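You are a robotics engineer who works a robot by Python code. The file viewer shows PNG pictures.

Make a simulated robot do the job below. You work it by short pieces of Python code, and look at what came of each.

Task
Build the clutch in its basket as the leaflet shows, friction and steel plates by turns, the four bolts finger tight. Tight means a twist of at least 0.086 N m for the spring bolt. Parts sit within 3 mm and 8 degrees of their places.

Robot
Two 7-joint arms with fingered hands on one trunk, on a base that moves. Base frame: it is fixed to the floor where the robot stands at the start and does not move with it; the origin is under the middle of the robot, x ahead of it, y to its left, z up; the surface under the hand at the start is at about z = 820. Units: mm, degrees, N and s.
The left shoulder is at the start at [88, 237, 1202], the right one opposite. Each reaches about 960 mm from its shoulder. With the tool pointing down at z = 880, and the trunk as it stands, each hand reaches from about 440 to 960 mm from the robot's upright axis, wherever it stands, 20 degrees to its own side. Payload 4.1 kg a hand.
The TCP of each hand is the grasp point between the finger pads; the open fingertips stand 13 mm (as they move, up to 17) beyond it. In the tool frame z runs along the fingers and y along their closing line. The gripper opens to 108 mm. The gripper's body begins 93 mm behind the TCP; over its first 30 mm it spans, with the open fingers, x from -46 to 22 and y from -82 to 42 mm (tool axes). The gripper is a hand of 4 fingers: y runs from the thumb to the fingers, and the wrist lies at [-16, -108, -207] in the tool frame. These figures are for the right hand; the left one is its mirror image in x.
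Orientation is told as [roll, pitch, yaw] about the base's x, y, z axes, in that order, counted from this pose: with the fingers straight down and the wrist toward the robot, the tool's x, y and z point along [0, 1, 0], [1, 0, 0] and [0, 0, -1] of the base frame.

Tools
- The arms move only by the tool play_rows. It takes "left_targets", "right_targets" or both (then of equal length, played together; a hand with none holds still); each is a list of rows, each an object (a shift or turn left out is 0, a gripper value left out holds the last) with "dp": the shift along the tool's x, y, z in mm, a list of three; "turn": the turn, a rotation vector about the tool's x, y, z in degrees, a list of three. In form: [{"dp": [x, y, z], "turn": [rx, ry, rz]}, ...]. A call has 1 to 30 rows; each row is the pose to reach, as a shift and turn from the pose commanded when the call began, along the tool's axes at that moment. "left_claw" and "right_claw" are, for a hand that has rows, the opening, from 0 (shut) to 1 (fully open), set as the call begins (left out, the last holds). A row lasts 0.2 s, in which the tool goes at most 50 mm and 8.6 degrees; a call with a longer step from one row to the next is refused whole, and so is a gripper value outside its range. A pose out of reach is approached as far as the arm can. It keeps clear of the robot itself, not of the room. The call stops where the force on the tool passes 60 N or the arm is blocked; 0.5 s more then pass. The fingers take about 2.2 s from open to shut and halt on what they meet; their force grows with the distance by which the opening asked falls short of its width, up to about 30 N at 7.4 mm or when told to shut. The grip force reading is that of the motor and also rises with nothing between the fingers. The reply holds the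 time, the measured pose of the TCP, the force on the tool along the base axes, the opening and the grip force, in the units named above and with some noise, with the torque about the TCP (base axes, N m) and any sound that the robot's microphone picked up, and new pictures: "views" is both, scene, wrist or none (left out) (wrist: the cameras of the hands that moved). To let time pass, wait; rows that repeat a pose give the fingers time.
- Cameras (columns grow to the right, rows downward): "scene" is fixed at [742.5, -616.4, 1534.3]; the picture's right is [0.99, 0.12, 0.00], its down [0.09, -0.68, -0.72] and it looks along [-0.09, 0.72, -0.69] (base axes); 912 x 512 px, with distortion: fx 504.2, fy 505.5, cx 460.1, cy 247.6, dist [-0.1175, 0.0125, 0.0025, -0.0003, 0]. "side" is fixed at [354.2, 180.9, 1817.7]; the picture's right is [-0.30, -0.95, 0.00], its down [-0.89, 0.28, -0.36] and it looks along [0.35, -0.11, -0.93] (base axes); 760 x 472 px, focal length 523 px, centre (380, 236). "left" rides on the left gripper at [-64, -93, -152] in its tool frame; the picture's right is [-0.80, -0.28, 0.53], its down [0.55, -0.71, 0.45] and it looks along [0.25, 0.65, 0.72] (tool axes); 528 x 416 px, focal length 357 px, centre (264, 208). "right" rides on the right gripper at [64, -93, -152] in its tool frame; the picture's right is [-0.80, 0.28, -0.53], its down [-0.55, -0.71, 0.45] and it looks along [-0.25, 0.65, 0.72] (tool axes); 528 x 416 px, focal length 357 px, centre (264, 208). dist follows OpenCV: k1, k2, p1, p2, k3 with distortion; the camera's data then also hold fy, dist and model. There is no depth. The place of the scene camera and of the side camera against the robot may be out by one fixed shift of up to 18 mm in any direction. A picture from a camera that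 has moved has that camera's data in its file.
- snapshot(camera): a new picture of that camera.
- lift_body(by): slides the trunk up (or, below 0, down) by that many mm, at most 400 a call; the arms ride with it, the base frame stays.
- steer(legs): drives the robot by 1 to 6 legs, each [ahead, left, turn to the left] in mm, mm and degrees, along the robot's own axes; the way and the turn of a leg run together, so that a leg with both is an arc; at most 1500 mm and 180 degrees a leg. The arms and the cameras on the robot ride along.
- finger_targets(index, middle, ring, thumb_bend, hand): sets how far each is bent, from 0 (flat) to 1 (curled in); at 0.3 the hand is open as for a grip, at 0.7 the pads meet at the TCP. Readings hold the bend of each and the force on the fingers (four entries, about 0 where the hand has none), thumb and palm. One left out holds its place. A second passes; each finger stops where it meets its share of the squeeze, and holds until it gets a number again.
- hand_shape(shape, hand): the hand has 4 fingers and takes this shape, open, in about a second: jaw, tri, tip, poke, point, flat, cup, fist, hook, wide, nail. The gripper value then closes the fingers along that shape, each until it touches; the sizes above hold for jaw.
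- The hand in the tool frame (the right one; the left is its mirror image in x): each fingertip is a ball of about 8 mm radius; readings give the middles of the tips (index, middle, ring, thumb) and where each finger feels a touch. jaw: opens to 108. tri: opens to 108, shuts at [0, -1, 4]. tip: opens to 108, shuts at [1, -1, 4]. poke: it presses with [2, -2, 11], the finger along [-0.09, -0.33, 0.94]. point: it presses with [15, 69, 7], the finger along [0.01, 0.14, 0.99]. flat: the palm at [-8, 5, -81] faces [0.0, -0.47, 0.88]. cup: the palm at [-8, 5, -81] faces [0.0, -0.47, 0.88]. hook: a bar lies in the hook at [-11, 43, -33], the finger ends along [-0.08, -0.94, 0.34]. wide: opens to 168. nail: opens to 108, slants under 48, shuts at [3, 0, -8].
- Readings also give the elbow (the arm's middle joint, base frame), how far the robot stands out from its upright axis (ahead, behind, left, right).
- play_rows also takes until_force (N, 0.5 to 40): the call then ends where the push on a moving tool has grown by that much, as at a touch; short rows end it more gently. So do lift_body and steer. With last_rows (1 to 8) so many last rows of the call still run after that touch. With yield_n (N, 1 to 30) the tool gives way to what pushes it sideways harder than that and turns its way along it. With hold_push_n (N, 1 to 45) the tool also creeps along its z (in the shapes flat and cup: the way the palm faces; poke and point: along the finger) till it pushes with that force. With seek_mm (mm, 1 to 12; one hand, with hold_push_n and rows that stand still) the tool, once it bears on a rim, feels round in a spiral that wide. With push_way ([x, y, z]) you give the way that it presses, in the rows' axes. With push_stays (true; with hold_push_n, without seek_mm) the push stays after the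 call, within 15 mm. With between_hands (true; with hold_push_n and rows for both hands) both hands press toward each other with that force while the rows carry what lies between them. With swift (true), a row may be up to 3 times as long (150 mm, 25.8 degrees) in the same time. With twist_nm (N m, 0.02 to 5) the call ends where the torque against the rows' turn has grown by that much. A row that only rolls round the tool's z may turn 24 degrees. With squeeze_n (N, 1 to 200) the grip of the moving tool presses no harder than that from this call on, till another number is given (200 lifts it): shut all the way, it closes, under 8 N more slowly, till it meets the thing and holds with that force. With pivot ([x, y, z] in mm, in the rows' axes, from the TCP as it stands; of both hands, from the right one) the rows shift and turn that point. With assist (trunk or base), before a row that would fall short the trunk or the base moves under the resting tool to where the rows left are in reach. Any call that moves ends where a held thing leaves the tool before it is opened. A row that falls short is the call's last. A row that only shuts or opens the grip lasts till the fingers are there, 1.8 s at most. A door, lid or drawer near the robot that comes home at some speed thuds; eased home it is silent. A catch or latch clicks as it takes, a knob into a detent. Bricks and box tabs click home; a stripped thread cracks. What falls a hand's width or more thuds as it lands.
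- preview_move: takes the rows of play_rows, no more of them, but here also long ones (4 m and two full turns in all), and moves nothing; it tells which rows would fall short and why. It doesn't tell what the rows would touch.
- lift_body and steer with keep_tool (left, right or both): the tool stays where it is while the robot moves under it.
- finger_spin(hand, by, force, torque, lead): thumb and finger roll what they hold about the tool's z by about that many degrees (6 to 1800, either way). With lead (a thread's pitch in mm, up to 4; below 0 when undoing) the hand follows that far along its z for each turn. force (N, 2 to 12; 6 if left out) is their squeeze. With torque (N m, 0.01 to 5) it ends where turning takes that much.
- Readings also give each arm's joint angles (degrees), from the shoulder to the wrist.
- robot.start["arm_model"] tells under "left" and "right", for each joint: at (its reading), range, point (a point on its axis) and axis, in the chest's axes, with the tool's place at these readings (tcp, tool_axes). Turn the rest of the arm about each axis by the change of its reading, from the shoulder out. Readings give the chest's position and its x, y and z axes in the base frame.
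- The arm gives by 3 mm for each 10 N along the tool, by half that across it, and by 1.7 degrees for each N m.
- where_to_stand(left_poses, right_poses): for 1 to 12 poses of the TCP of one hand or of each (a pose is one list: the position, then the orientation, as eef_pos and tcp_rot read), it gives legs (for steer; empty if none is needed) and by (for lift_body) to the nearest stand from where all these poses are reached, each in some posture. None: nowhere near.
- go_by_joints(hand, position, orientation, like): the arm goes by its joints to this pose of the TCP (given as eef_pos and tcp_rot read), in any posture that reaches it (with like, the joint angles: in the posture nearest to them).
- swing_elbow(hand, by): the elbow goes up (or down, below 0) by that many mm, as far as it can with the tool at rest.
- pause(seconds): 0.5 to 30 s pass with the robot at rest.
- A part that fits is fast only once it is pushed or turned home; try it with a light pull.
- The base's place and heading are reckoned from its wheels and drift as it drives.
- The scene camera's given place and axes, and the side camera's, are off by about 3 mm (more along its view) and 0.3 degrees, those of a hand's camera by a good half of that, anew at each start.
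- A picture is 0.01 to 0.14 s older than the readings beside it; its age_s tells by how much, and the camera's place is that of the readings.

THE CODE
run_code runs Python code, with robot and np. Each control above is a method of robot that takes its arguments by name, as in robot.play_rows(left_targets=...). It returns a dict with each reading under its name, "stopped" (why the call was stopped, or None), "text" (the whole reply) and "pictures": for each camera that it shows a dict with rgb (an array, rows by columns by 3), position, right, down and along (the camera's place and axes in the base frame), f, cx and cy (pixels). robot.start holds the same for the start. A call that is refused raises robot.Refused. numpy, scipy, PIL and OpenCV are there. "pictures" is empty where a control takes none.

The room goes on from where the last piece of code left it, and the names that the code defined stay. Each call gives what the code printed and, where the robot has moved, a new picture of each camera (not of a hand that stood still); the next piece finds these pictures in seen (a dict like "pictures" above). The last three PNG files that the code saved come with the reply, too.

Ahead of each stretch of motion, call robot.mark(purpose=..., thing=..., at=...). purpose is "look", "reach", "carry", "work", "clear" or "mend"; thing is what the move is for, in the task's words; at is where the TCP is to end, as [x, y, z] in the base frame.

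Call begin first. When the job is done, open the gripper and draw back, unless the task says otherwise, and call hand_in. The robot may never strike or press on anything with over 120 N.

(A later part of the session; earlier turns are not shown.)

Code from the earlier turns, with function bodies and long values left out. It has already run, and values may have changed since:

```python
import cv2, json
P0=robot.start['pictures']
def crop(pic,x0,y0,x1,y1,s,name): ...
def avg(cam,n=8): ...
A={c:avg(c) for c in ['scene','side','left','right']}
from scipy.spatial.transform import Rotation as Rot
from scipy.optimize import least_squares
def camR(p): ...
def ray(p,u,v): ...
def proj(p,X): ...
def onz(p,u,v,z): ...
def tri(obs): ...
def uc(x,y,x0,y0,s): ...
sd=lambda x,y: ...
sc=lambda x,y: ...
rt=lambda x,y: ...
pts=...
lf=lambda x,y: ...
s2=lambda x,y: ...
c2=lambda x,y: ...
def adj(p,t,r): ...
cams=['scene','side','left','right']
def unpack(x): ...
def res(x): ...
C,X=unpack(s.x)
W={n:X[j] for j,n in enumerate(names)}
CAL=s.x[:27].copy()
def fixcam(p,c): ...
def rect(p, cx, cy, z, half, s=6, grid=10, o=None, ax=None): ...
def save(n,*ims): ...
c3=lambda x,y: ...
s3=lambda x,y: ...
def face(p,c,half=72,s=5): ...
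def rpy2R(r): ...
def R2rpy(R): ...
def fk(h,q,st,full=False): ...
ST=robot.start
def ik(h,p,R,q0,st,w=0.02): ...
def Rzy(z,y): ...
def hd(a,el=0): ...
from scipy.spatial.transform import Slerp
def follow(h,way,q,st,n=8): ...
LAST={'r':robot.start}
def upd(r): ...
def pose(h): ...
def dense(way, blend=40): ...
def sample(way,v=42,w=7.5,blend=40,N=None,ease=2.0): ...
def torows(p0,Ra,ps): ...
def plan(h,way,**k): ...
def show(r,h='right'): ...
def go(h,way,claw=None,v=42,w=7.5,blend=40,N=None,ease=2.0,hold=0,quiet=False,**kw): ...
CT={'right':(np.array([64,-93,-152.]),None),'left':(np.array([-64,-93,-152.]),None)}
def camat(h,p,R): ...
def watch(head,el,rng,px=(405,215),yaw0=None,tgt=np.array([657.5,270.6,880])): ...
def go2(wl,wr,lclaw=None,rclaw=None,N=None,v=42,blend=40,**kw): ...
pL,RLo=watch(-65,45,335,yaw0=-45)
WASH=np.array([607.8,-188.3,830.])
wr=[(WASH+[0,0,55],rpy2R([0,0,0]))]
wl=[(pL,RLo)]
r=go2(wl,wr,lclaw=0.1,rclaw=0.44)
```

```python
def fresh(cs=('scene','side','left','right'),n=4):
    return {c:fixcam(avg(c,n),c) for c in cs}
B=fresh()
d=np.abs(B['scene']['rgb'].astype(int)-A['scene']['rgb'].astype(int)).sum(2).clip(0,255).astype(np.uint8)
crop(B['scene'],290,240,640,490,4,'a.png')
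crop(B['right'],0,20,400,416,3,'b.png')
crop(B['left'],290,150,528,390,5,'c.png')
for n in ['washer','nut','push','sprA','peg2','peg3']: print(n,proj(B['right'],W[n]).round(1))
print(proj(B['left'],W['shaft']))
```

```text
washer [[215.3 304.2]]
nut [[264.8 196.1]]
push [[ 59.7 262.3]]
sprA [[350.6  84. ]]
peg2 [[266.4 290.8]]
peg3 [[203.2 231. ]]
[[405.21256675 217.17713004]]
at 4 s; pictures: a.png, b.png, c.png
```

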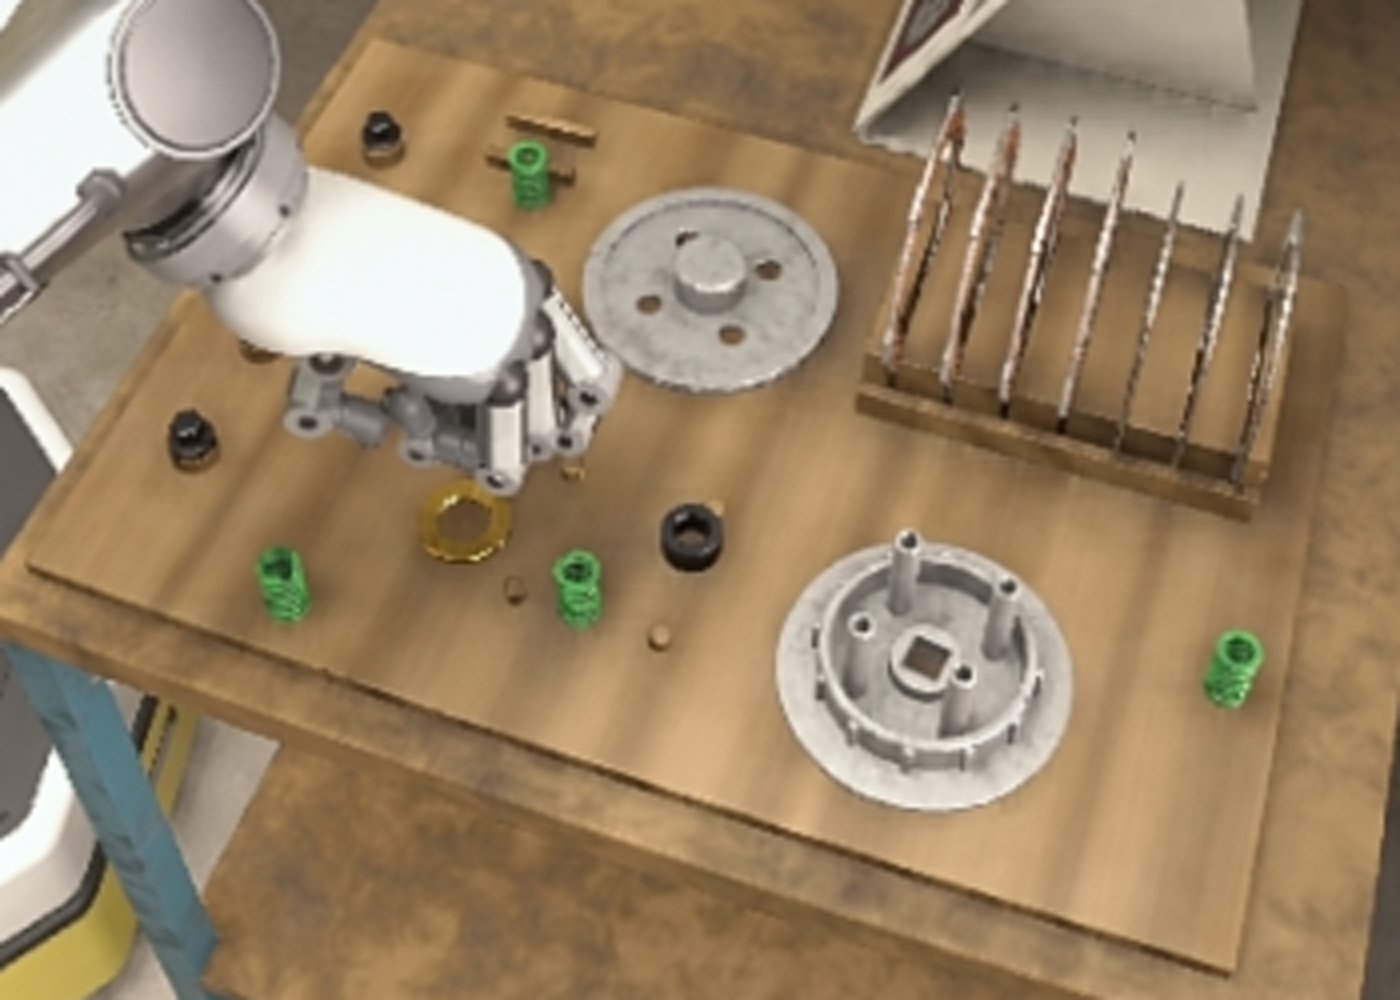

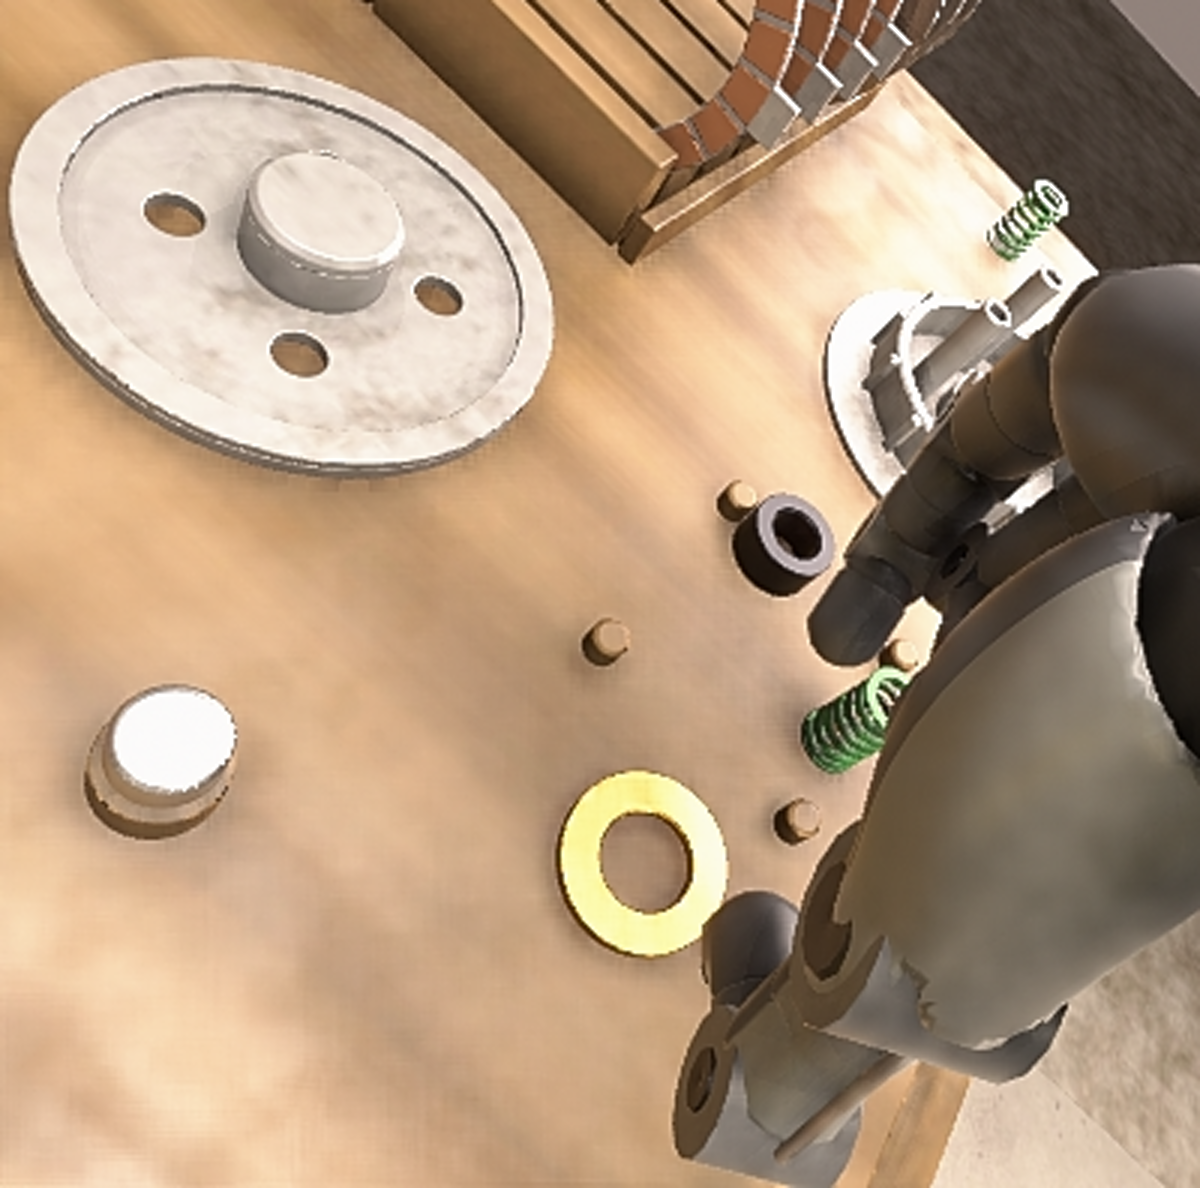

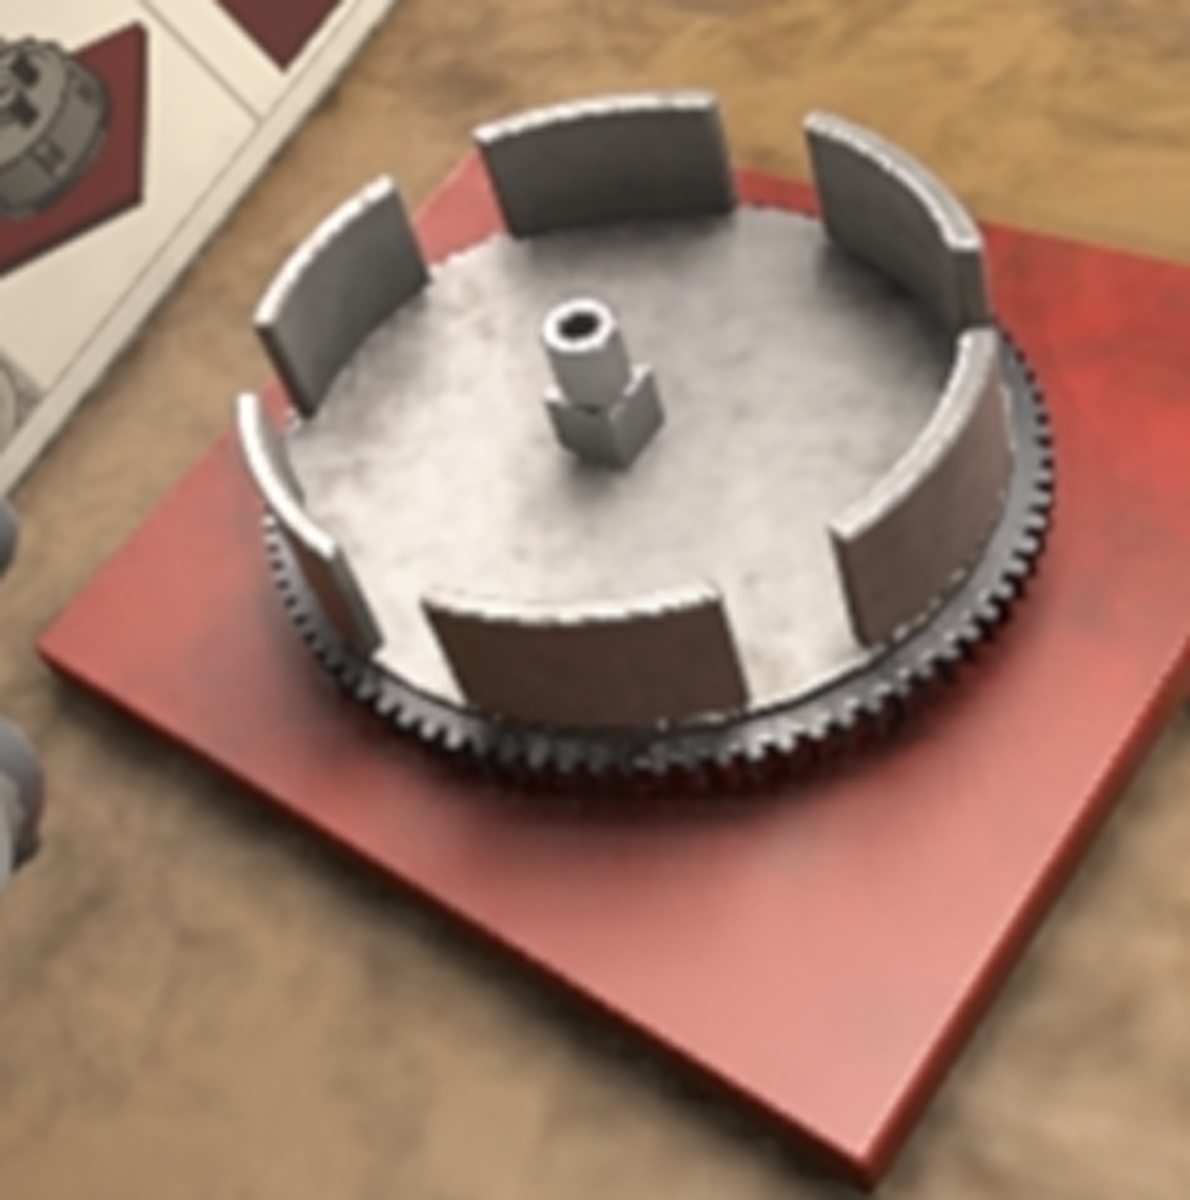

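```python
pp=[robot.snapshot(camera='right') for i in range(6)]
print([ (p['pictures']['right']['position'].tolist(),p['pictures']['right']['along'].tolist()) for p in pp])
print(pp[0].keys()); print([p.get('right_eef_pos') for p in pp])
```

```text
[([514.0, -124.0, 1035.3], [0.649, -0.2481, -0.7192]), ([514.0, -124.0, 1035.3], [0.649, -0.2481, -0.7192]), ([514.0, -124.0, 1035.3], [0.649, -0.2481, -0.7192]), ([514.0, -124.0, 1035.3], [0.649, -0.2481, -0.7192]), ([514.0, -124.0, 1035.3], [0.649, -0.2481, -0.7192]), ([514.0, -124.0, 1035.3], [0.649, -0.2481, -0.7192])]
dict_keys(['stopped', 'text', 'taken', 'pictures'])
[None, None, None, None, None, None]
at 4 s; pictures: none, as the robot has not moved
```

```python
VIEWS={c:(c,A[c]) for c in cams}; OBS=[]
for n in pts:
    for c in pts[n]: OBS.append((c,n,*pts[n][c],0.7 if ('corner' in n or 'red' in n) else 0.35))
VIEWS['r1']=('right',B['right']); VIEWS['l1']=('left',B['left'])
r1=lambda x,y:uc(x,y,0,20,3); l1=lambda x,y:uc(x,y,290,150,5)
for n,xy in dict(washer=(644,861),nut=(797,533),push=(173,738),sprA=(1049,198),peg2=(803,816),peg3=(610,635),peg1=(903,652),post1=(1049,277),post4=(997,312)).items(): OBS.append(('r1',n,*r1(*xy),0.5))
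for n,xy in dict(shaft=(578,324),redFL=(38,647),f1=(384,181),f2=(262,320),f3=(481,136),f4=(712,99),f5=(814,121),f6=(965,243),f7=(247,400),f8=(330,549)).items():
    if n=='f1': n='f2'
    elif n=='f2': n='f1'
    OBS.append(('l1',n,*l1(*xy),0.5))
def adjc(p,t,r):
    Rm=camR(p); return adj(p,Rm.T@t,Rm.T@r)
def BA(verbose=True):
    global CAL,W,HC
    nm=sorted({o[1] for o in OBS}); hv=[v for v in VIEWS if VIEWS[v][0] in('left','right')]
    X0=np.array([W[n] if n in W else tri([(fixcam(VIEWS[o[0]][1],VIEWS[o[0]][0]),o[2],o[3]) for o in OBS if o[1]==n])[0] for n in nm])
    by={v:[o for o in OBS if o[0]==v] for v in VIEWS}
    ix={v:np.array([nm.index(o[1]) for o in by[v]]) for v in VIEWS}; uv={v:np.array([o[2:5] for o in by[v]]) for v in VIEWS}
    def cam(x,v):
        c,p=VIEWS[v]; i=cams.index(c)
        if i<2: return adj(p,x[3+6*i:6+6*i]+x[:3],x[6+6*i:9+6*i])
        return adjc(p,x[3+6*i:6+6*i],x[6+6*i:9+6*i])
    def res(x):
        X=x[27:].reshape(-1,3); r=[x[:3]/9]
        for i in range(4): r+= [x[3+6*i:6+6*i]/(2.5 if i<2 else 1.3),x[6+6*i:9+6*i]/(0.22 if i<2 else 0.15)]
        for v in VIEWS:
            if len(by[v]): r.append(((proj(cam(x,v),X[ix[v]])-uv[v][:,:2])/uv[v][:,2:]).ravel())
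        return np.concatenate(r)
    s=least_squares(res,np.r_[CAL,X0.ravel()],loss='soft_l1'); CAL=s.x[:27].copy(); X=s.x[27:].reshape(-1,3)
    for j,n in enumerate(nm): W[n]=X[j]
    if verbose:
        print(CAL[:3].round(2)); print(CAL[3:].reshape(4,6).round(2))
        for v in VIEWS:
            if len(by[v]):
                e=proj(cam(s.x,v),X[ix[v]])-uv[v][:,:2]; print(v,'rms',np.sqrt((e**2).mean()).round(2),[(o[1],ee.round(1).tolist()) for o,ee in zip(by[v],e) if np.abs(ee).max()>1.2])
def fixcam(p,c):
    i=cams.index(c)
    q=adj(p,CAL[3+6*i:6+6*i]+CAL[:3],CAL[6+6*i:9+6*i]) if i<2 else adjc(p,CAL[3+6*i:6+6*i],CAL[6+6*i:9+6*i])
    q['raw']=p; return q
CAL[15:]=0
BA()
for n in sorted(W): print(n,W[n].round(1),end='; ')
```

```text
[ 6.52 -4.1  -6.06]
[[ 0.61 -0.26 -2.05 -0.05  0.1  -0.07]
 [-0.18 -0.03  1.36 -0.14  0.05  0.11]
 [ 0.43  0.43 -1.73 -0.02  0.08 -0.01]
 [ 0.32  0.18 -0.22 -0.    0.04  0.  ]]
scene rms 0.18 []
side rms 0.21 []
left rms 0.22 []
right rms 0.17 []
r1 rms 0.33 []
l1 rms 0.28 []
F1r [ 770.5 -125.   887.9]; F1ul [789.5 -37.6 940.4]; F1ur [776.3 -96.6 939.4]; F2r [ 794.3 -131.   888.6]; F2ul [812.8 -42.4 940.6]; F2ur [ 800.  -101.7  939.5]; F3r [ 817.6 -136.3  887.5]; F3ul [836.1 -47.3 941. ]; F3ur [ 823.6 -106.1  938.9]; F4r [ 841.3 -141.5  887.4]; F4ul [859.6 -52.7 940.7]; F4ur [ 847.3 -112.   940.2]; b1 [529.9   4.6 849.7]; b2 [516.5 -53.6 850.4]; b3 [ 503.4 -112.4  850.2]; b4 [ 490.  -170.9  850.3]; boardcorner [ 903.5 -335.2  829.6]; f1 [716.1 270.1 880.7]; f2 [702.8 230.1 879.9]; f3 [687.4 217.5 880.2]; f4 [645.2 210.6 881.4]; f5 [626.7 217.2 880.9]; f6 [599.9 248.2 880.9]; f7 [712.9 289.5 879.9]; f8 [684.8 321.9 881.1]; leafBR [749.6  50.2 823.9]; leafTL [ 992.   424.8 1082.8]; leafTR [ 897.9   16.3 1086.3]; nut [ 698.5 -188.8  842.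 ]; peg1 [ 691.5 -232.   834.6]; peg2 [ 633.  -218.8  834.5]; peg3 [ 646.1 -160.1  834.8]; post1 [ 818.9 -222.5  877.4]; post2 [ 803.4 -259.6  878.8]; post3 [ 766.9 -244.4  878.4]; post4 [ 781.9 -207.6  878.2]; push [ 576.7 -103.3  848.9]; redFL [766.  322.9 833.6]; redFR [709.8 158.5 833.2]; redNR [545.5 215.7 832. ]; shaft [655.9 269.5 881.9]; sprA [ 907.2 -226.7  856.6]; sprB [ 662.7 -164.5  858.3]; sprC [ 546.2 -234.1  858.2]; sprD [603.  -13.5 856.8]; tablecorner [ 945.8 -365.5  817.3]; washer [ 606.6 -189.1  831. ];
at 4 s; pictures: none, as the robot has not moved
```

```python
RD=rpy2R([0,0,0])
r=go('right',[([606.6,-188.6,835],RD)],v=20)
r=upd(robot.play_rows(right_targets=[{'dp':[0,0,0]}]*5,hold_push_n=3)); show(r); print(r['right_fingertips'])
```

```text
t 5.4 stop None | right [606.9, -186.4, 834.8] [0.1, 0.2, -0.1] F [-0.3, 0.5, -0.5] M [-0.01, 0.0, -0.01] w 47.8 gf 0.1 [0.0, 0.1, 0.0, 0.0, 0.0, 0.0]
    ["right joints allow a turn about the tool's z of: [310.0, -40.0]"]
t 6.7 stop None | right [608.2, -186.5, 831.6] [0.1, 0.0, -0.1] F [0.2, -0.8, 1.4] M [0.01, -0.03, -0.02] w 46.7 gf 0.0 [1.4, 0.1, 0.1, 0.0, 0.0, 0.0]
    ["right joints allow a turn about the tool's z of: [310.0, -40.0]"]
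[[0.4, 31.5, -7.1], [-10.1, -3.8, -51.1], [-26.3, -6.3, -59.5], [-2.2, -31.7, -9.2]]
at 7 s; pictures: scene, right, side
```

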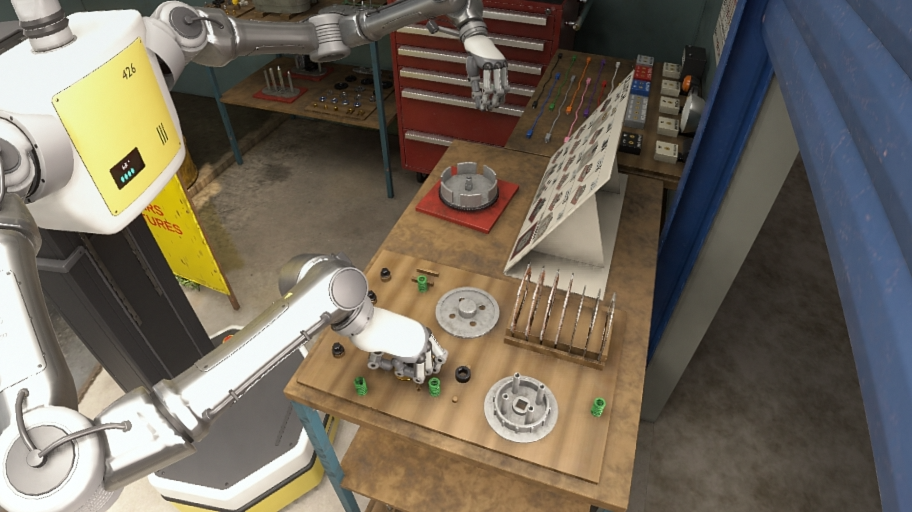

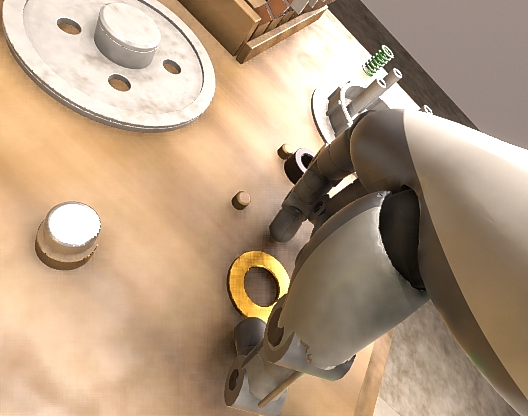

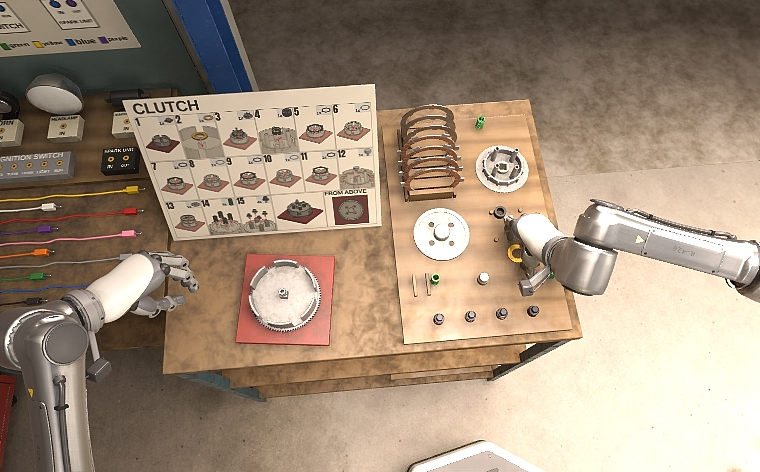

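```python
PAIRS={'right':[],'left':[]}
def addpair(h,pic,r=None):
    r=r or LAST['r']; p=np.array(r[h+'_eef_pos']);R=rpy2R(r[h+'_tcp_rot'])
    PAIRS[h].append((p,R,np.array(pic['position']),camR(pic)))
addpair('right',P0['right'],robot.start); addpair('left',P0['left'],robot.start)
addpair('right',B['right'],{'right_eef_pos':[605.8, -189.7, 884.7],'right_tcp_rot':[0.1, 0.1, -0.1]})
addpair('left',B['left'],{'left_eef_pos':[670.1, 412.4, 984.0],'left_tcp_rot':[-9.9, -14.1, -48.6]})
addpair('right',seen['right'])
for h in PAIRS:
    for p,R,cp,cR in PAIRS[h]: print(h,(R.T@(cp-p)).round(2),(cR@R).round(4).ravel())
pr=fixcam(seen['right'],'right')
def drawc(im,pic,c,r,ax=None,col=(255,0,0),o=(0,0),s=1,n=48,dots=True):
    a=np.linspace(0,2*np.pi,n,endpoint=False); ax=np.eye(3)[:2] if ax is None else ax
    X=np.array(c)+r*(np.cos(a)[:,None]*ax[0]+np.sin(a)[:,None]*ax[1]); drawp(im,pic,X,col,o,s,1)
def drawp(im,pic,X,col=(255,0,0),o=(0,0),s=1,rad=2):
    for u in (proj(pic,X)+.5-o)*s-.5: cv2.circle(im,(int(round(u[0])),int(round(u[1]))),rad,col,-1)
def zoom(pic,x0,y0,x1,y1,s,gain=1):
    im=cv2.resize(pic['rgb'][y0:y1,x0:x1],None,fx=s,fy=s,interpolation=cv2.INTER_CUBIC)
    if gain!=1: im=(255*(im/255.)**(1/gain)).astype(np.uint8)
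    return np.ascontiguousarray(im)
def drawball(im,pic,c,r=8,col=(0,255,255),o=(0,0),s=1):
    d=np.array(c)-pic['position']; d/=np.linalg.norm(d); a=np.cross(d,[0,0.1,1]); a/=np.linalg.norm(a); drawc(im,pic,c,r,(a,np.cross(d,a)),col,o,s,24)
im=zoom(pr,190,180,340,380,5,1.5); p,R=pose('right')
drawc(im,pr,W['washer'],19,o=(190,180),s=5); drawc(im,pr,W['washer'],10.7,o=(190,180),s=5)
for t in np.array(LAST['r']['right_fingertips'])[[0,3]]: drawball(im,pr,p+R@t,o=(190,180),s=5)
save('a.png',im)
```

```text
right [  64.31  -91.58 -151.53] [-0.7967  0.2854 -0.5329 -0.5517 -0.7033  0.4484 -0.2468  0.6512  0.7177]
right [  65.8   -92.18 -150.32] [-0.7953  0.2861 -0.5345 -0.5531 -0.7035  0.4465 -0.2482  0.6507  0.7176]
right [  63.5   -92.71 -151.19] [-0.7964  0.2848 -0.5336 -0.5509 -0.7058  0.4454 -0.2498  0.6486  0.719 ]
left [ -64.44  -92.28 -150.94] [-0.7979 -0.2835  0.5319  0.5496 -0.7043  0.4492  0.2473  0.6509  0.7179]
left [ -64.1   -91.13 -151.67] [-0.798  -0.2828  0.5322  0.5487 -0.7063  0.4473  0.2494  0.6489  0.7187]
at 7 s; pictures: a.png
```

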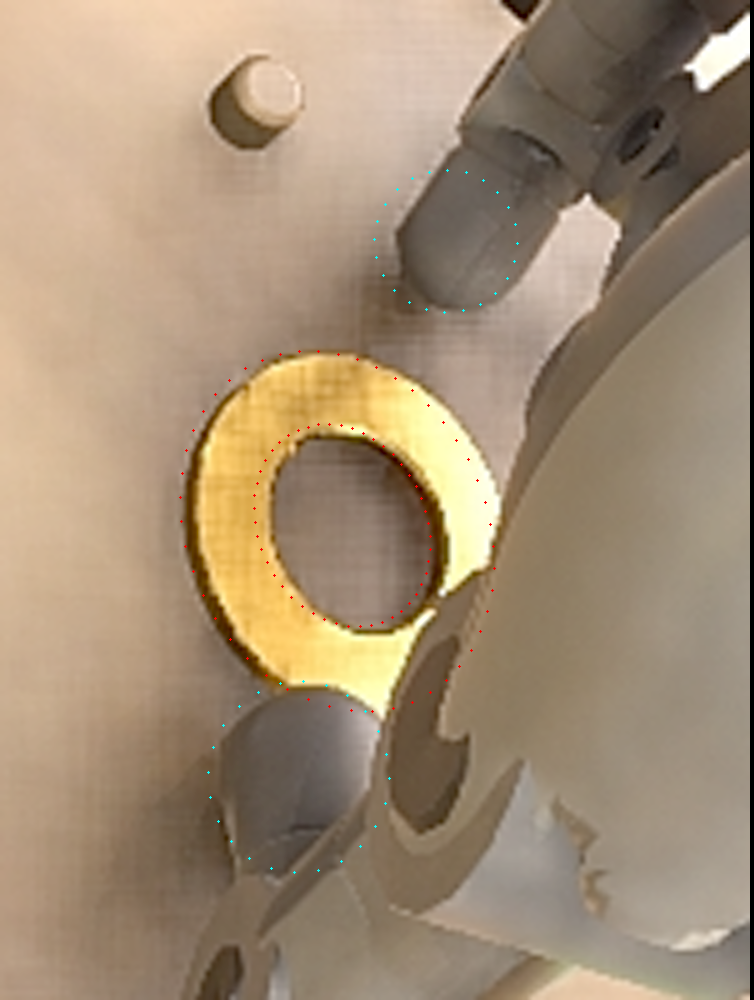

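```python
MNT={'right':(np.array([64.5,-92.4,-151.4]),np.array([[-0.7965,0.285,-0.5333],[-0.5516,-0.7045,0.4467],[-0.2484,0.650,0.7182]])),
     'left':(np.array([-64.4,-92.4,-151.4]),np.array([[-0.7975,-0.2835,0.5325],[0.5496,-0.7052,0.448],[0.2484,0.650,0.7182]]))}
for h in MNT:
    u,_,vt=np.linalg.svd(MNT[h][1]); MNT[h]=(MNT[h][0],u@vt)
def toolcam(h,pic):
    M=MNT[h][1]; q=dict(position=MNT[h][0],right=M[0],down=M[1],along=M[2],f=356.7,cx=264.,cy=208.,rgb=pic['rgb']); return fixcam(q,h)
tc=toolcam('right',seen['right']); wt=onz(tc,*uc(358,533,190,180,5),-1); print(wt)
dx=float(np.clip(wt[0]+0.4,-3,0))
r=upd(robot.play_rows(right_targets=[{'dp':[dx,0,0]}]*4,hold_push_n=3)); show(r)
r=upd(robot.play_rows(right_targets=[{'dp':[0,0,0]}]*7,hold_push_n=3,right_claw=0,squeeze_n=5)); show(r); print(r['right_fingertips'])
robot.mark(purpose='carry',thing='thrust washer',at=[656,269.5,856])
r=upd(robot.play_rows(right_targets=[{'dp':[0,0,-z]} for z in [4,12,20,30]])); show(r); print(r['right_fingertips'])
```

```text
[-2.61009908 -1.92172348 -1.        ]
t 7.7 stop None | right [607.2, -189.0, 829.9] [0.1, 0.0, 0.0] F [-1.3, 0.2, 1.2] M [0.0, -0.03, 0.03] w 48.2 gf 0.1 [1.8, 0.0, 0.1, 0.0, 0.1, 0.1]
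    ["right joints allow a turn about the tool's z of: [310.0, -40.0]"]
t 10.5 stop None | right [608.8, -190.0, 830.5] [0.1, 0.1, 0.0] F [-0.4, 0.5, 1.9] M [0.01, -0.04, -0.02] w 29.6 gf 4.7 [5.0, 0.0, 0.0, 0.0, 4.8, 0.0]
    ["right joints allow a turn about the tool's z of: [310.0, -40.0]"]
[[1.7, 19.0, -8.1], [-8.9, -4.6, -61.2], [-27.2, -5.5, -67.6], [-1.1, -25.2, -9.0]]
t 11.8 stop None | right [607.6, -189.6, 859.1] [0.0, 0.1, -0.1] F [0.0, -0.5, -0.2] M [-0.01, 0.04, 0.02] w 27.8 gf 2.9 [2.3, 0.1, 0.0, 0.1, 2.2, 0.0]
    ["right joints allow a turn about the tool's z of: [310.0, -40.0]"]
[[1.3, 18.8, -6.8], [-9.2, -3.1, -58.4], [-26.4, -6.3, -66.8], [-1.4, -26.6, -7.7]]
at 12 s; pictures: scene, right, side
```

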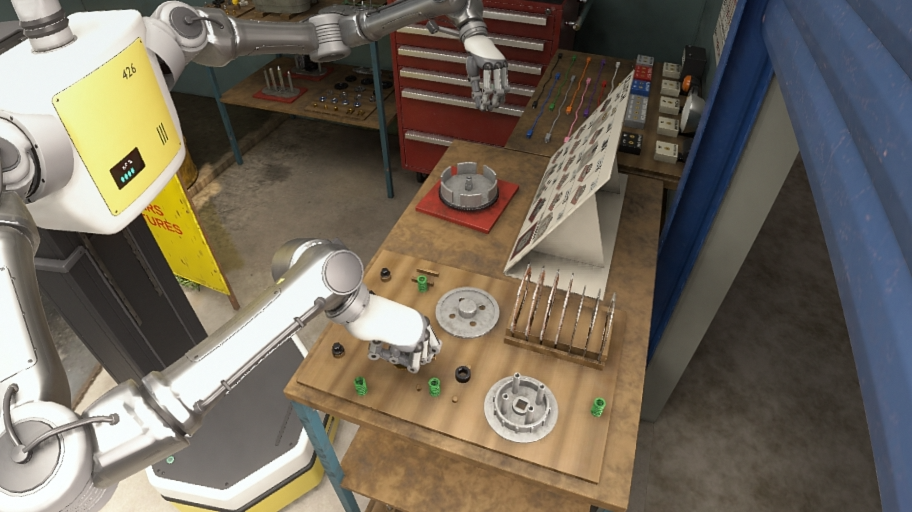

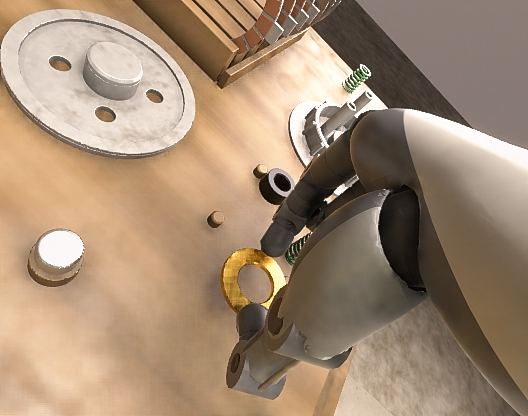

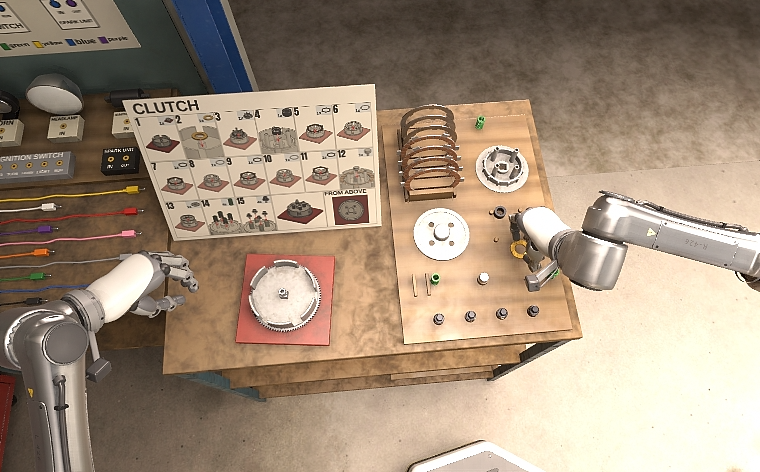

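```python
addpair('right',seen['right'])
tc=toolcam('right',avg('right',3))
im=zoom(tc,190,200,340,360,6,1.5)
c=np.array([0.3,-3.3,0.5])
drawc(im,tc,c,19,o=(190,200),s=6); drawc(im,tc,c,10.7,o=(190,200),s=6)
for t in np.array(LAST['r']['right_fingertips'])[[0,3]]: drawball(im,tc,t,o=(190,200),s=6)
save('a.png',im)
SH=np.array([655.9,269.5,881.5])
for yaw in [0,25,40]:
    Rb=rpy2R([0,0,yaw]); rows=plan('right',[([612,-150,925],rpy2R([0,0,2])),(SH+[0,-50,50],Rb),(SH+[0,0,15],Rb),(SH+[0,0,-25],Rb)])
    print(yaw,len(rows),robot.preview_move(right_targets=rows)['text'], ik('right',SH+[0,0,-25],Rb,np.array(LAST['r']['right_joint angles']),LAST['r']))
```

```text
0 15 every row is in reach
right fingertips at the last pose, as now bent (base frame): [[672.0, 272.0, 862.0], [649.0, 261.0, 913.0], [647.0, 243.0, 922.0], [627.0, 269.0, 863.0]] (array([  77.56056606,  -11.57621242,  -52.40313531,   41.31002704,
       -156.02452453,   75.39621249, -115.46349245]), np.float64(0.0329065775055817))
25 15 every row is in reach
right fingertips at the last pose, as now bent (base frame): [[670.0, 280.0, 862.0], [653.0, 260.0, 913.0], [659.0, 243.0, 922.0], [630.0, 258.0, 863.0]] (array([  74.18894506,   -4.98923194,  -53.97736312,   47.89503485,
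       -144.6803089 ,   63.58329823, -140.19301212]), np.float64(0.02654411287333366))
40 15 every row is in reach
right fingertips at the last pose, as now bent (base frame): [[667.0, 284.0, 862.0], [656.0, 261.0, 913.0], [666.0, 246.0, 922.0], [634.0, 252.0, 863.0]] (array([  72.69456015,   -3.2752801 ,  -52.57179758,   46.44684403,
       -135.11901745,   57.1879473 , -160.58525126]), np.float64(0.0322212458969494))
at 12 s; pictures: scene, side, a.png
```

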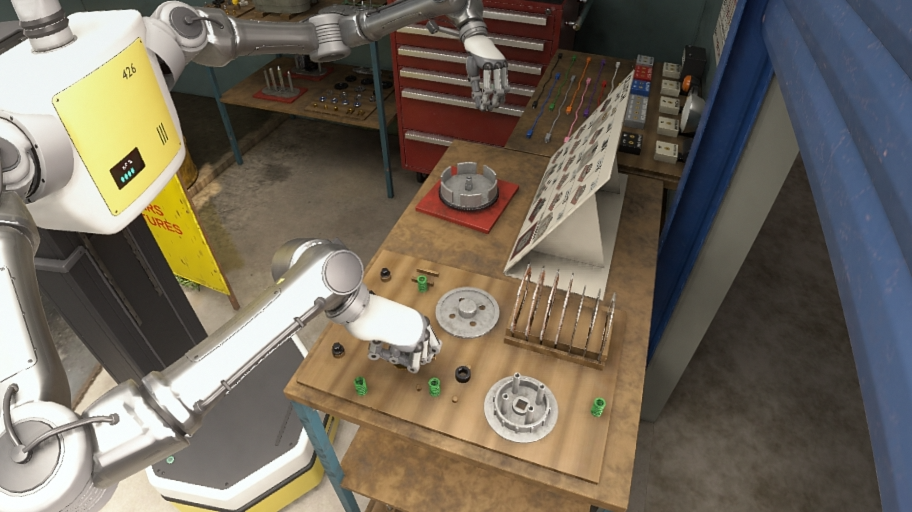

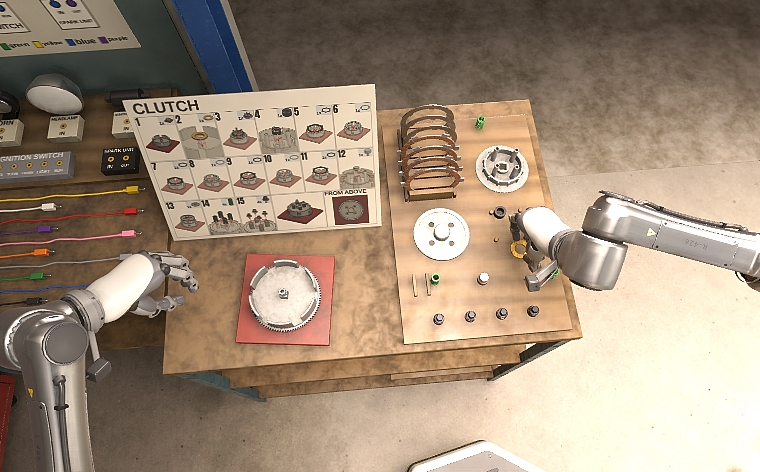

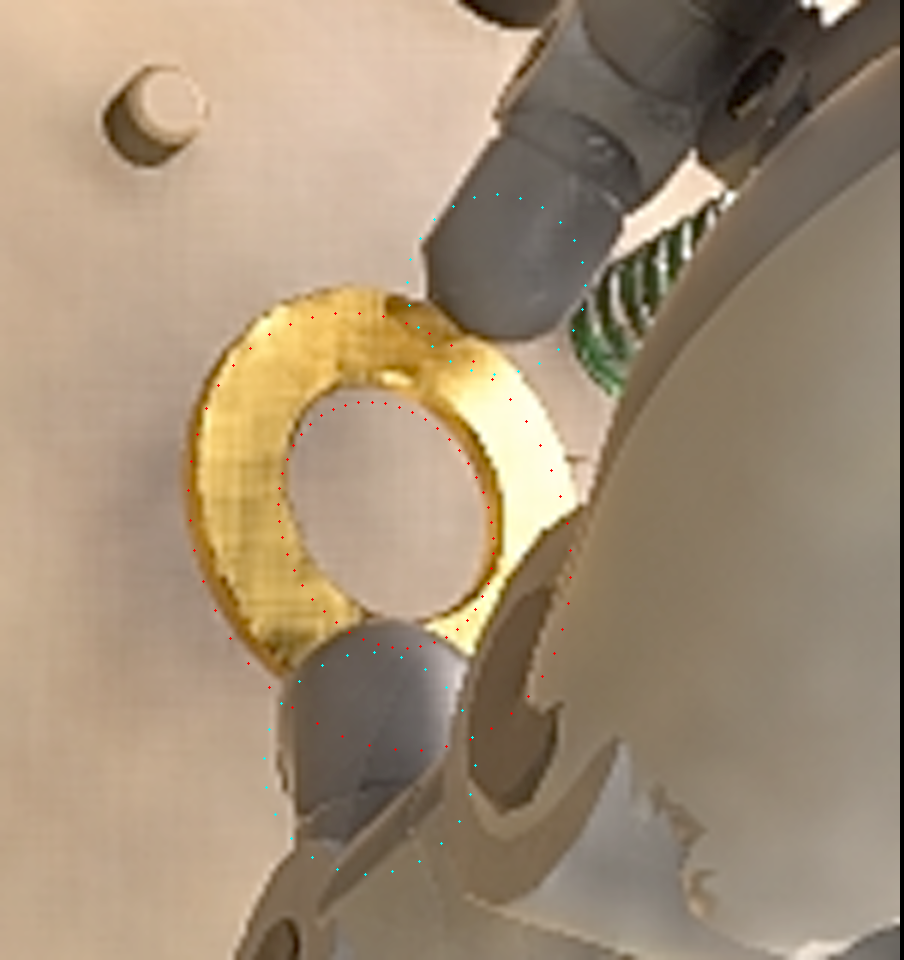

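```python
Rb=rpy2R([0,0,20]); wt=onz(tc,*uc(393,502,190,200,6),0); print(wt)
tg=SH+[0,0,9]-Rb@[wt[0],wt[1],0]
r=go('right',[([615,-150,920],rpy2R([0,0,2])),(tg+[-3,-25,32],Rb),(tg,Rb)],v=38,blend=45)
B=fresh(n=3); addpair('right',B['right']['raw'])
save('a.png',zoom(B['left'],330,130,500,300,5,1.3),zoom(B['right'],180,200,350,370,5,1.3))
```

```text
[ 0.73743927 -1.74977997  0.        ]
t 15.3 stop None | right [657.5, 271.6, 887.7] [-0.6, -0.1, 20.4] F [-0.3, -0.6, -0.3] M [-0.01, -0.02, 0.03] w 26.6 gf 3.3 [4.1, 0.0, 0.0, 0.1, 4.2, 0.0]
    ["right joints allow a turn about the tool's z of: [40.0, -30.0]"]
at 15 s; pictures: scene, right, side, a.png
```

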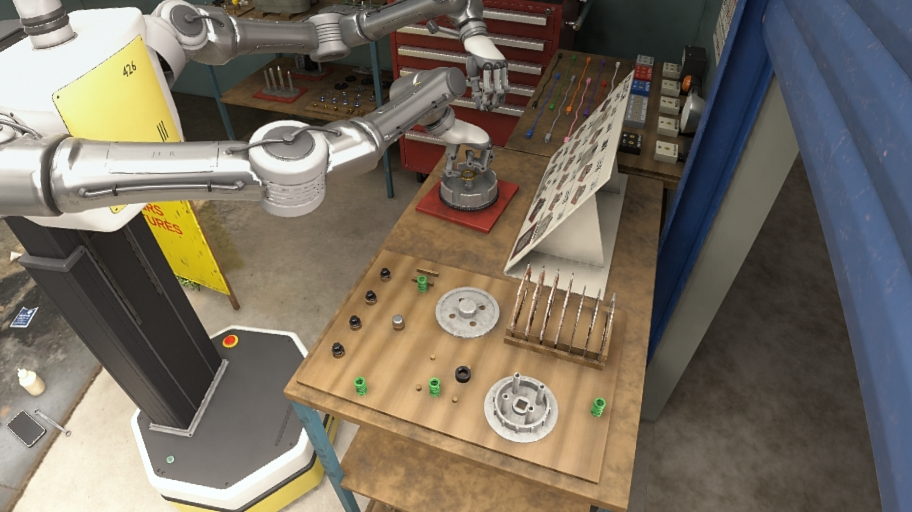

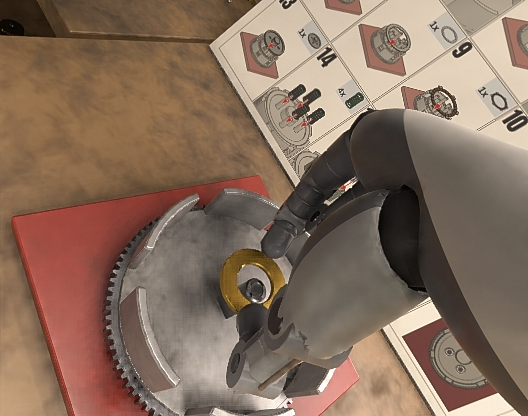

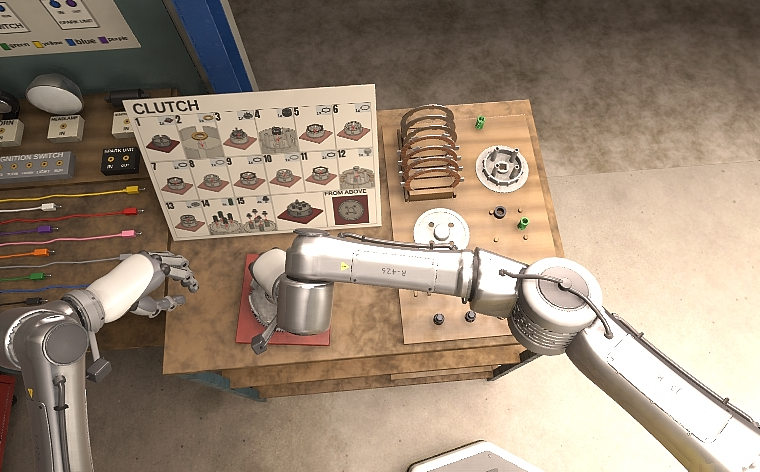

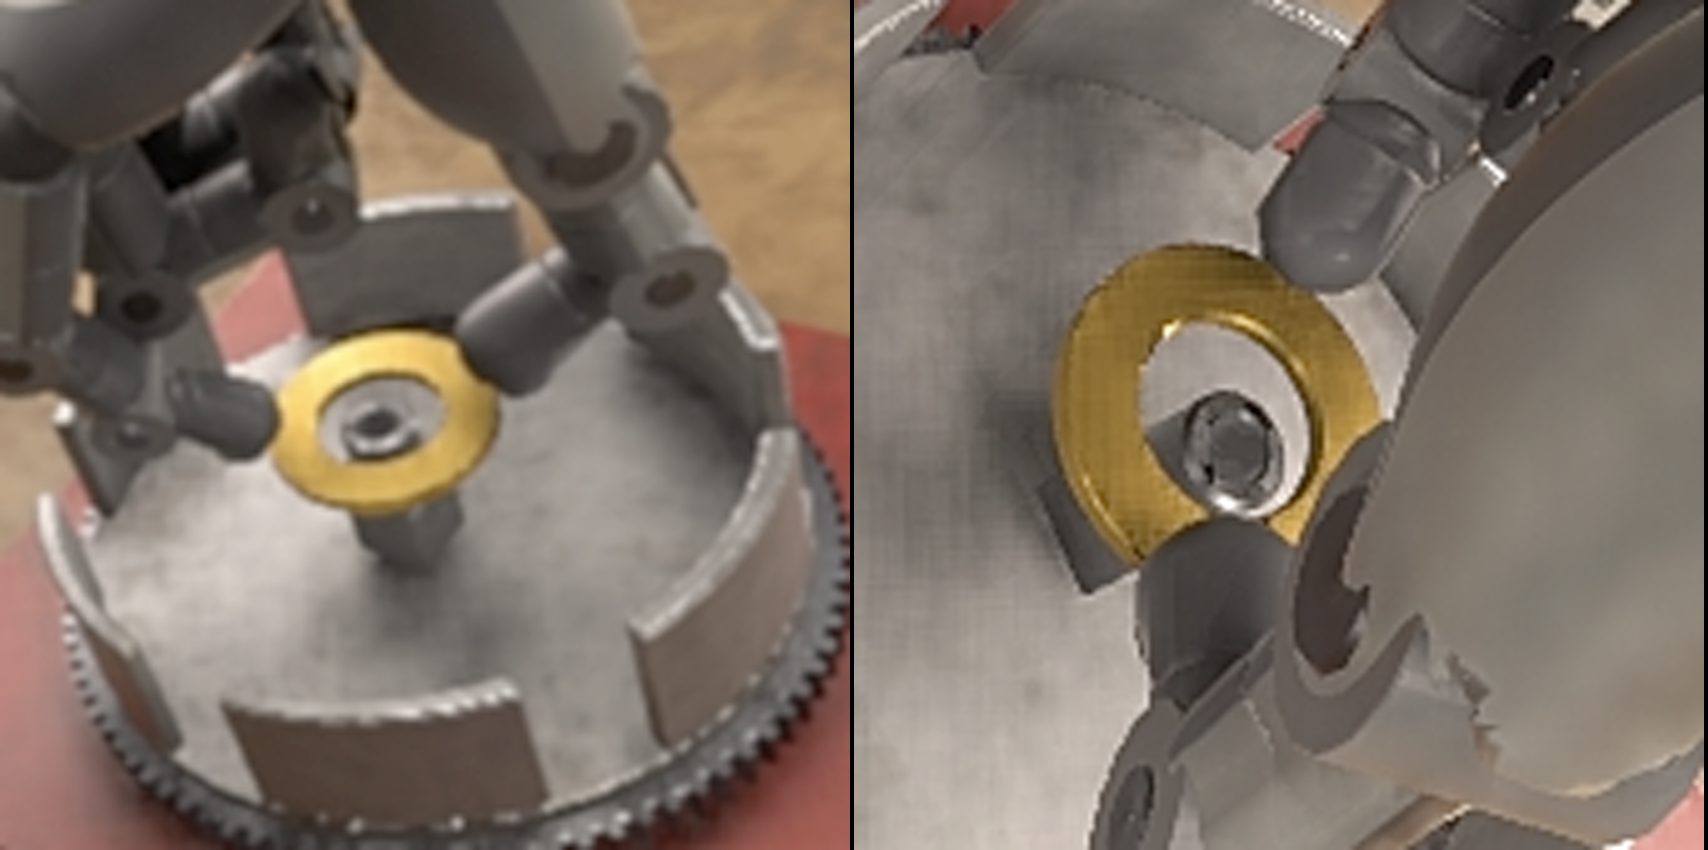

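```python
wz,e1=tri([(B['left'],*uc(383,416,330,130,5)),(B['right'],*uc(372,419,180,200,5))])
sz,e2=tri([(B['left'],*uc(376,425,330,130,5)),(B['right'],*uc(380,452,180,200,5))])
print(wz,e1,sz,e2,wz-sz)
print(LAST['r']['right_joint angles'],LAST['r']['chest position'],LAST['r']['right_fingertips'])
crop(B['right'],200,0,528,200,4,'a.png')
```

```text
[653.24547282 273.38557672 888.64672539] [np.float64(0.6927508030700568), np.float64(0.6927508030702316)] [656.86801278 268.83627806 881.12478463] [np.float64(0.4703789913545308), np.float64(0.47037899135442063)] [-3.62253996  4.54929866  7.52194076]
[82.8, -2.6, -65.1, 49.3, -134.9, 64.7, -128.8] [4.7, 3.9, 1195.7] [[1.3, 18.8, -6.8], [-8.5, -2.9, -61.4], [-26.3, -5.0, -68.4], [-1.4, -26.6, -7.7]]
at 15 s; pictures: a.png
```

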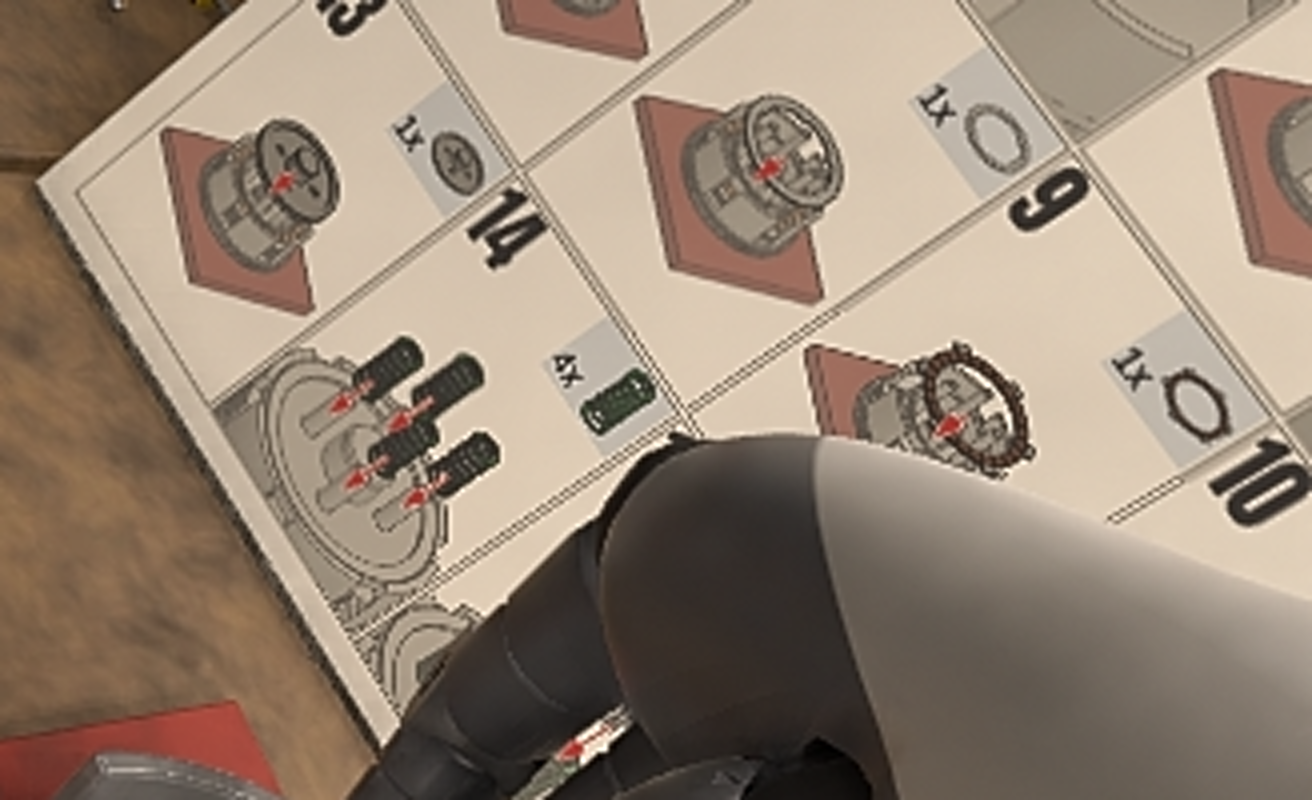

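```python
from scipy.ndimage import map_coordinates, gaussian_filter
def circ(c,r,R=np.eye(3),a0=0,a1=360,n=48):
    a=np.radians(np.linspace(a0,a1,n,endpoint=False)); 
    return np.array(c)+r*(np.cos(a)[:,None]*R[:,0]+np.sin(a)[:,None]*R[:,1]), -np.sin(a)[:,None]*R[:,0]+np.cos(a)[:,None]*R[:,1]
def seg(a,b,n=6):
    a=np.array(a,float);b=np.array(b,float);t=(np.arange(n)+.5)/n; return a+t[:,None]*(b-a),np.tile((b-a)/np.linalg.norm(b-a),(n,1))
def cat(*L): return np.vstack([l[0] for l in L]),np.vstack([l[1] for l in L])
def edgefit(model,x0,views,search=(4,2.5,1.5,1.5),prior=None,thr=6,feat=None,verbose=True):
    # model(x,i)->(points,tangents) for view i
    x=np.array(x0,float); F=[gaussian_filter((feat(v['rgb']) if feat else v['rgb']).astype(float).reshape(*v['rgb'].shape[:2],-1),(0.5,0.5,0)) for v in views]
    for sr in search:
        D=[]
        for i,v in enumerate(views):
            X,T=model(x,i); u=proj(v,X); t=proj(v,X+T*.1)-u; t/=np.linalg.norm(t,axis=1)[:,None]+1e-9; nn=np.stack([-t[:,1],t[:,0]],1)
            ss=np.arange(-sr-.5,sr+.51,.125); G=0
            pr=0
            for tt in (-.7,0,.7):
                q=u[:,None]+ss[None,:,None]*nn[:,None]+tt*t[:,None]
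                pr=pr+np.stack([map_coordinates(F[i][...,k],[q[...,1],q[...,0]],order=3,mode='nearest') for k in range(F[i].shape[2])],-1)/3
            G=np.linalg.norm(pr[:,8:]-pr[:,:-8],axis=-1)/np.sqrt(F[i].shape[2]); sm=ss[4:-4]
            j=(G*np.exp(-.25*(sm/sr)**2)).argmax(1); g=G[np.arange(len(j)),j]
            ok=(g>thr)&(j>0)&(j<len(sm)-1)&(u[:,0]>2)&(u[:,1]>2)&(u[:,0]<v['rgb'].shape[1]-3)&(u[:,1]<v['rgb'].shape[0]-3)
            D.append((ok,u+sm[j][:,None]*nn,nn))
        def res(x):
            r=[(((proj(v,model(x,i)[0])-D[i][1])*D[i][2]).sum(1))[D[i][0]]/0.3 for i,v in enumerate(views)]
            if prior is not None: r.append((x-x0)/np.array(prior))
            return np.concatenate(r)
        s=least_squares(res,x,loss='cauchy'); x=s.x
    if verbose: print('fit',x.round(2),'n',[int(d[0].sum()) for d in D],'med',np.median(np.abs(s.fun*.3)).round(2))
    return x
def overlay(model,x,views,boxes,s=5,gain=1.3,col=(255,0,0)):
    ims=[]
    for i,(v,b) in enumerate(zip(views,boxes)):
        im=zoom(v,*b,s,gain); drawp(im,v,model(x,i)[0],col,b[:2],s,1); ims.append(im)
    return ims
def tilt(a,b,yaw=0): return Rot.from_rotvec(np.radians([a,b,0])).as_matrix()@Rot.from_euler('z',yaw,degrees=True).as_matrix()
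yel=lambda im:(im[...,0].astype(float)+im[...,1]-2*im[...,2])/(im.astype(float).sum(2)+30)*300
mw=lambda x,i:cat(circ(x[:3],19,tilt(*x[3:5])),circ(x[:3],10.75,tilt(*x[3:5]),n=32))
V=[B['left'],B['right']]
xw=edgefit(mw,[*(wz-[0,0,1]),0,0],V,prior=[9,9,9,5,5],feat=yel)
save('a.png',*overlay(mw,xw,V,[(370,180,450,250),(210,235,300,320)],9))
```

```text
fit [654.53 272.98 886.62  -2.93  -5.57] n [61, 59] med 0.47
at 15 s; pictures: a.png
```

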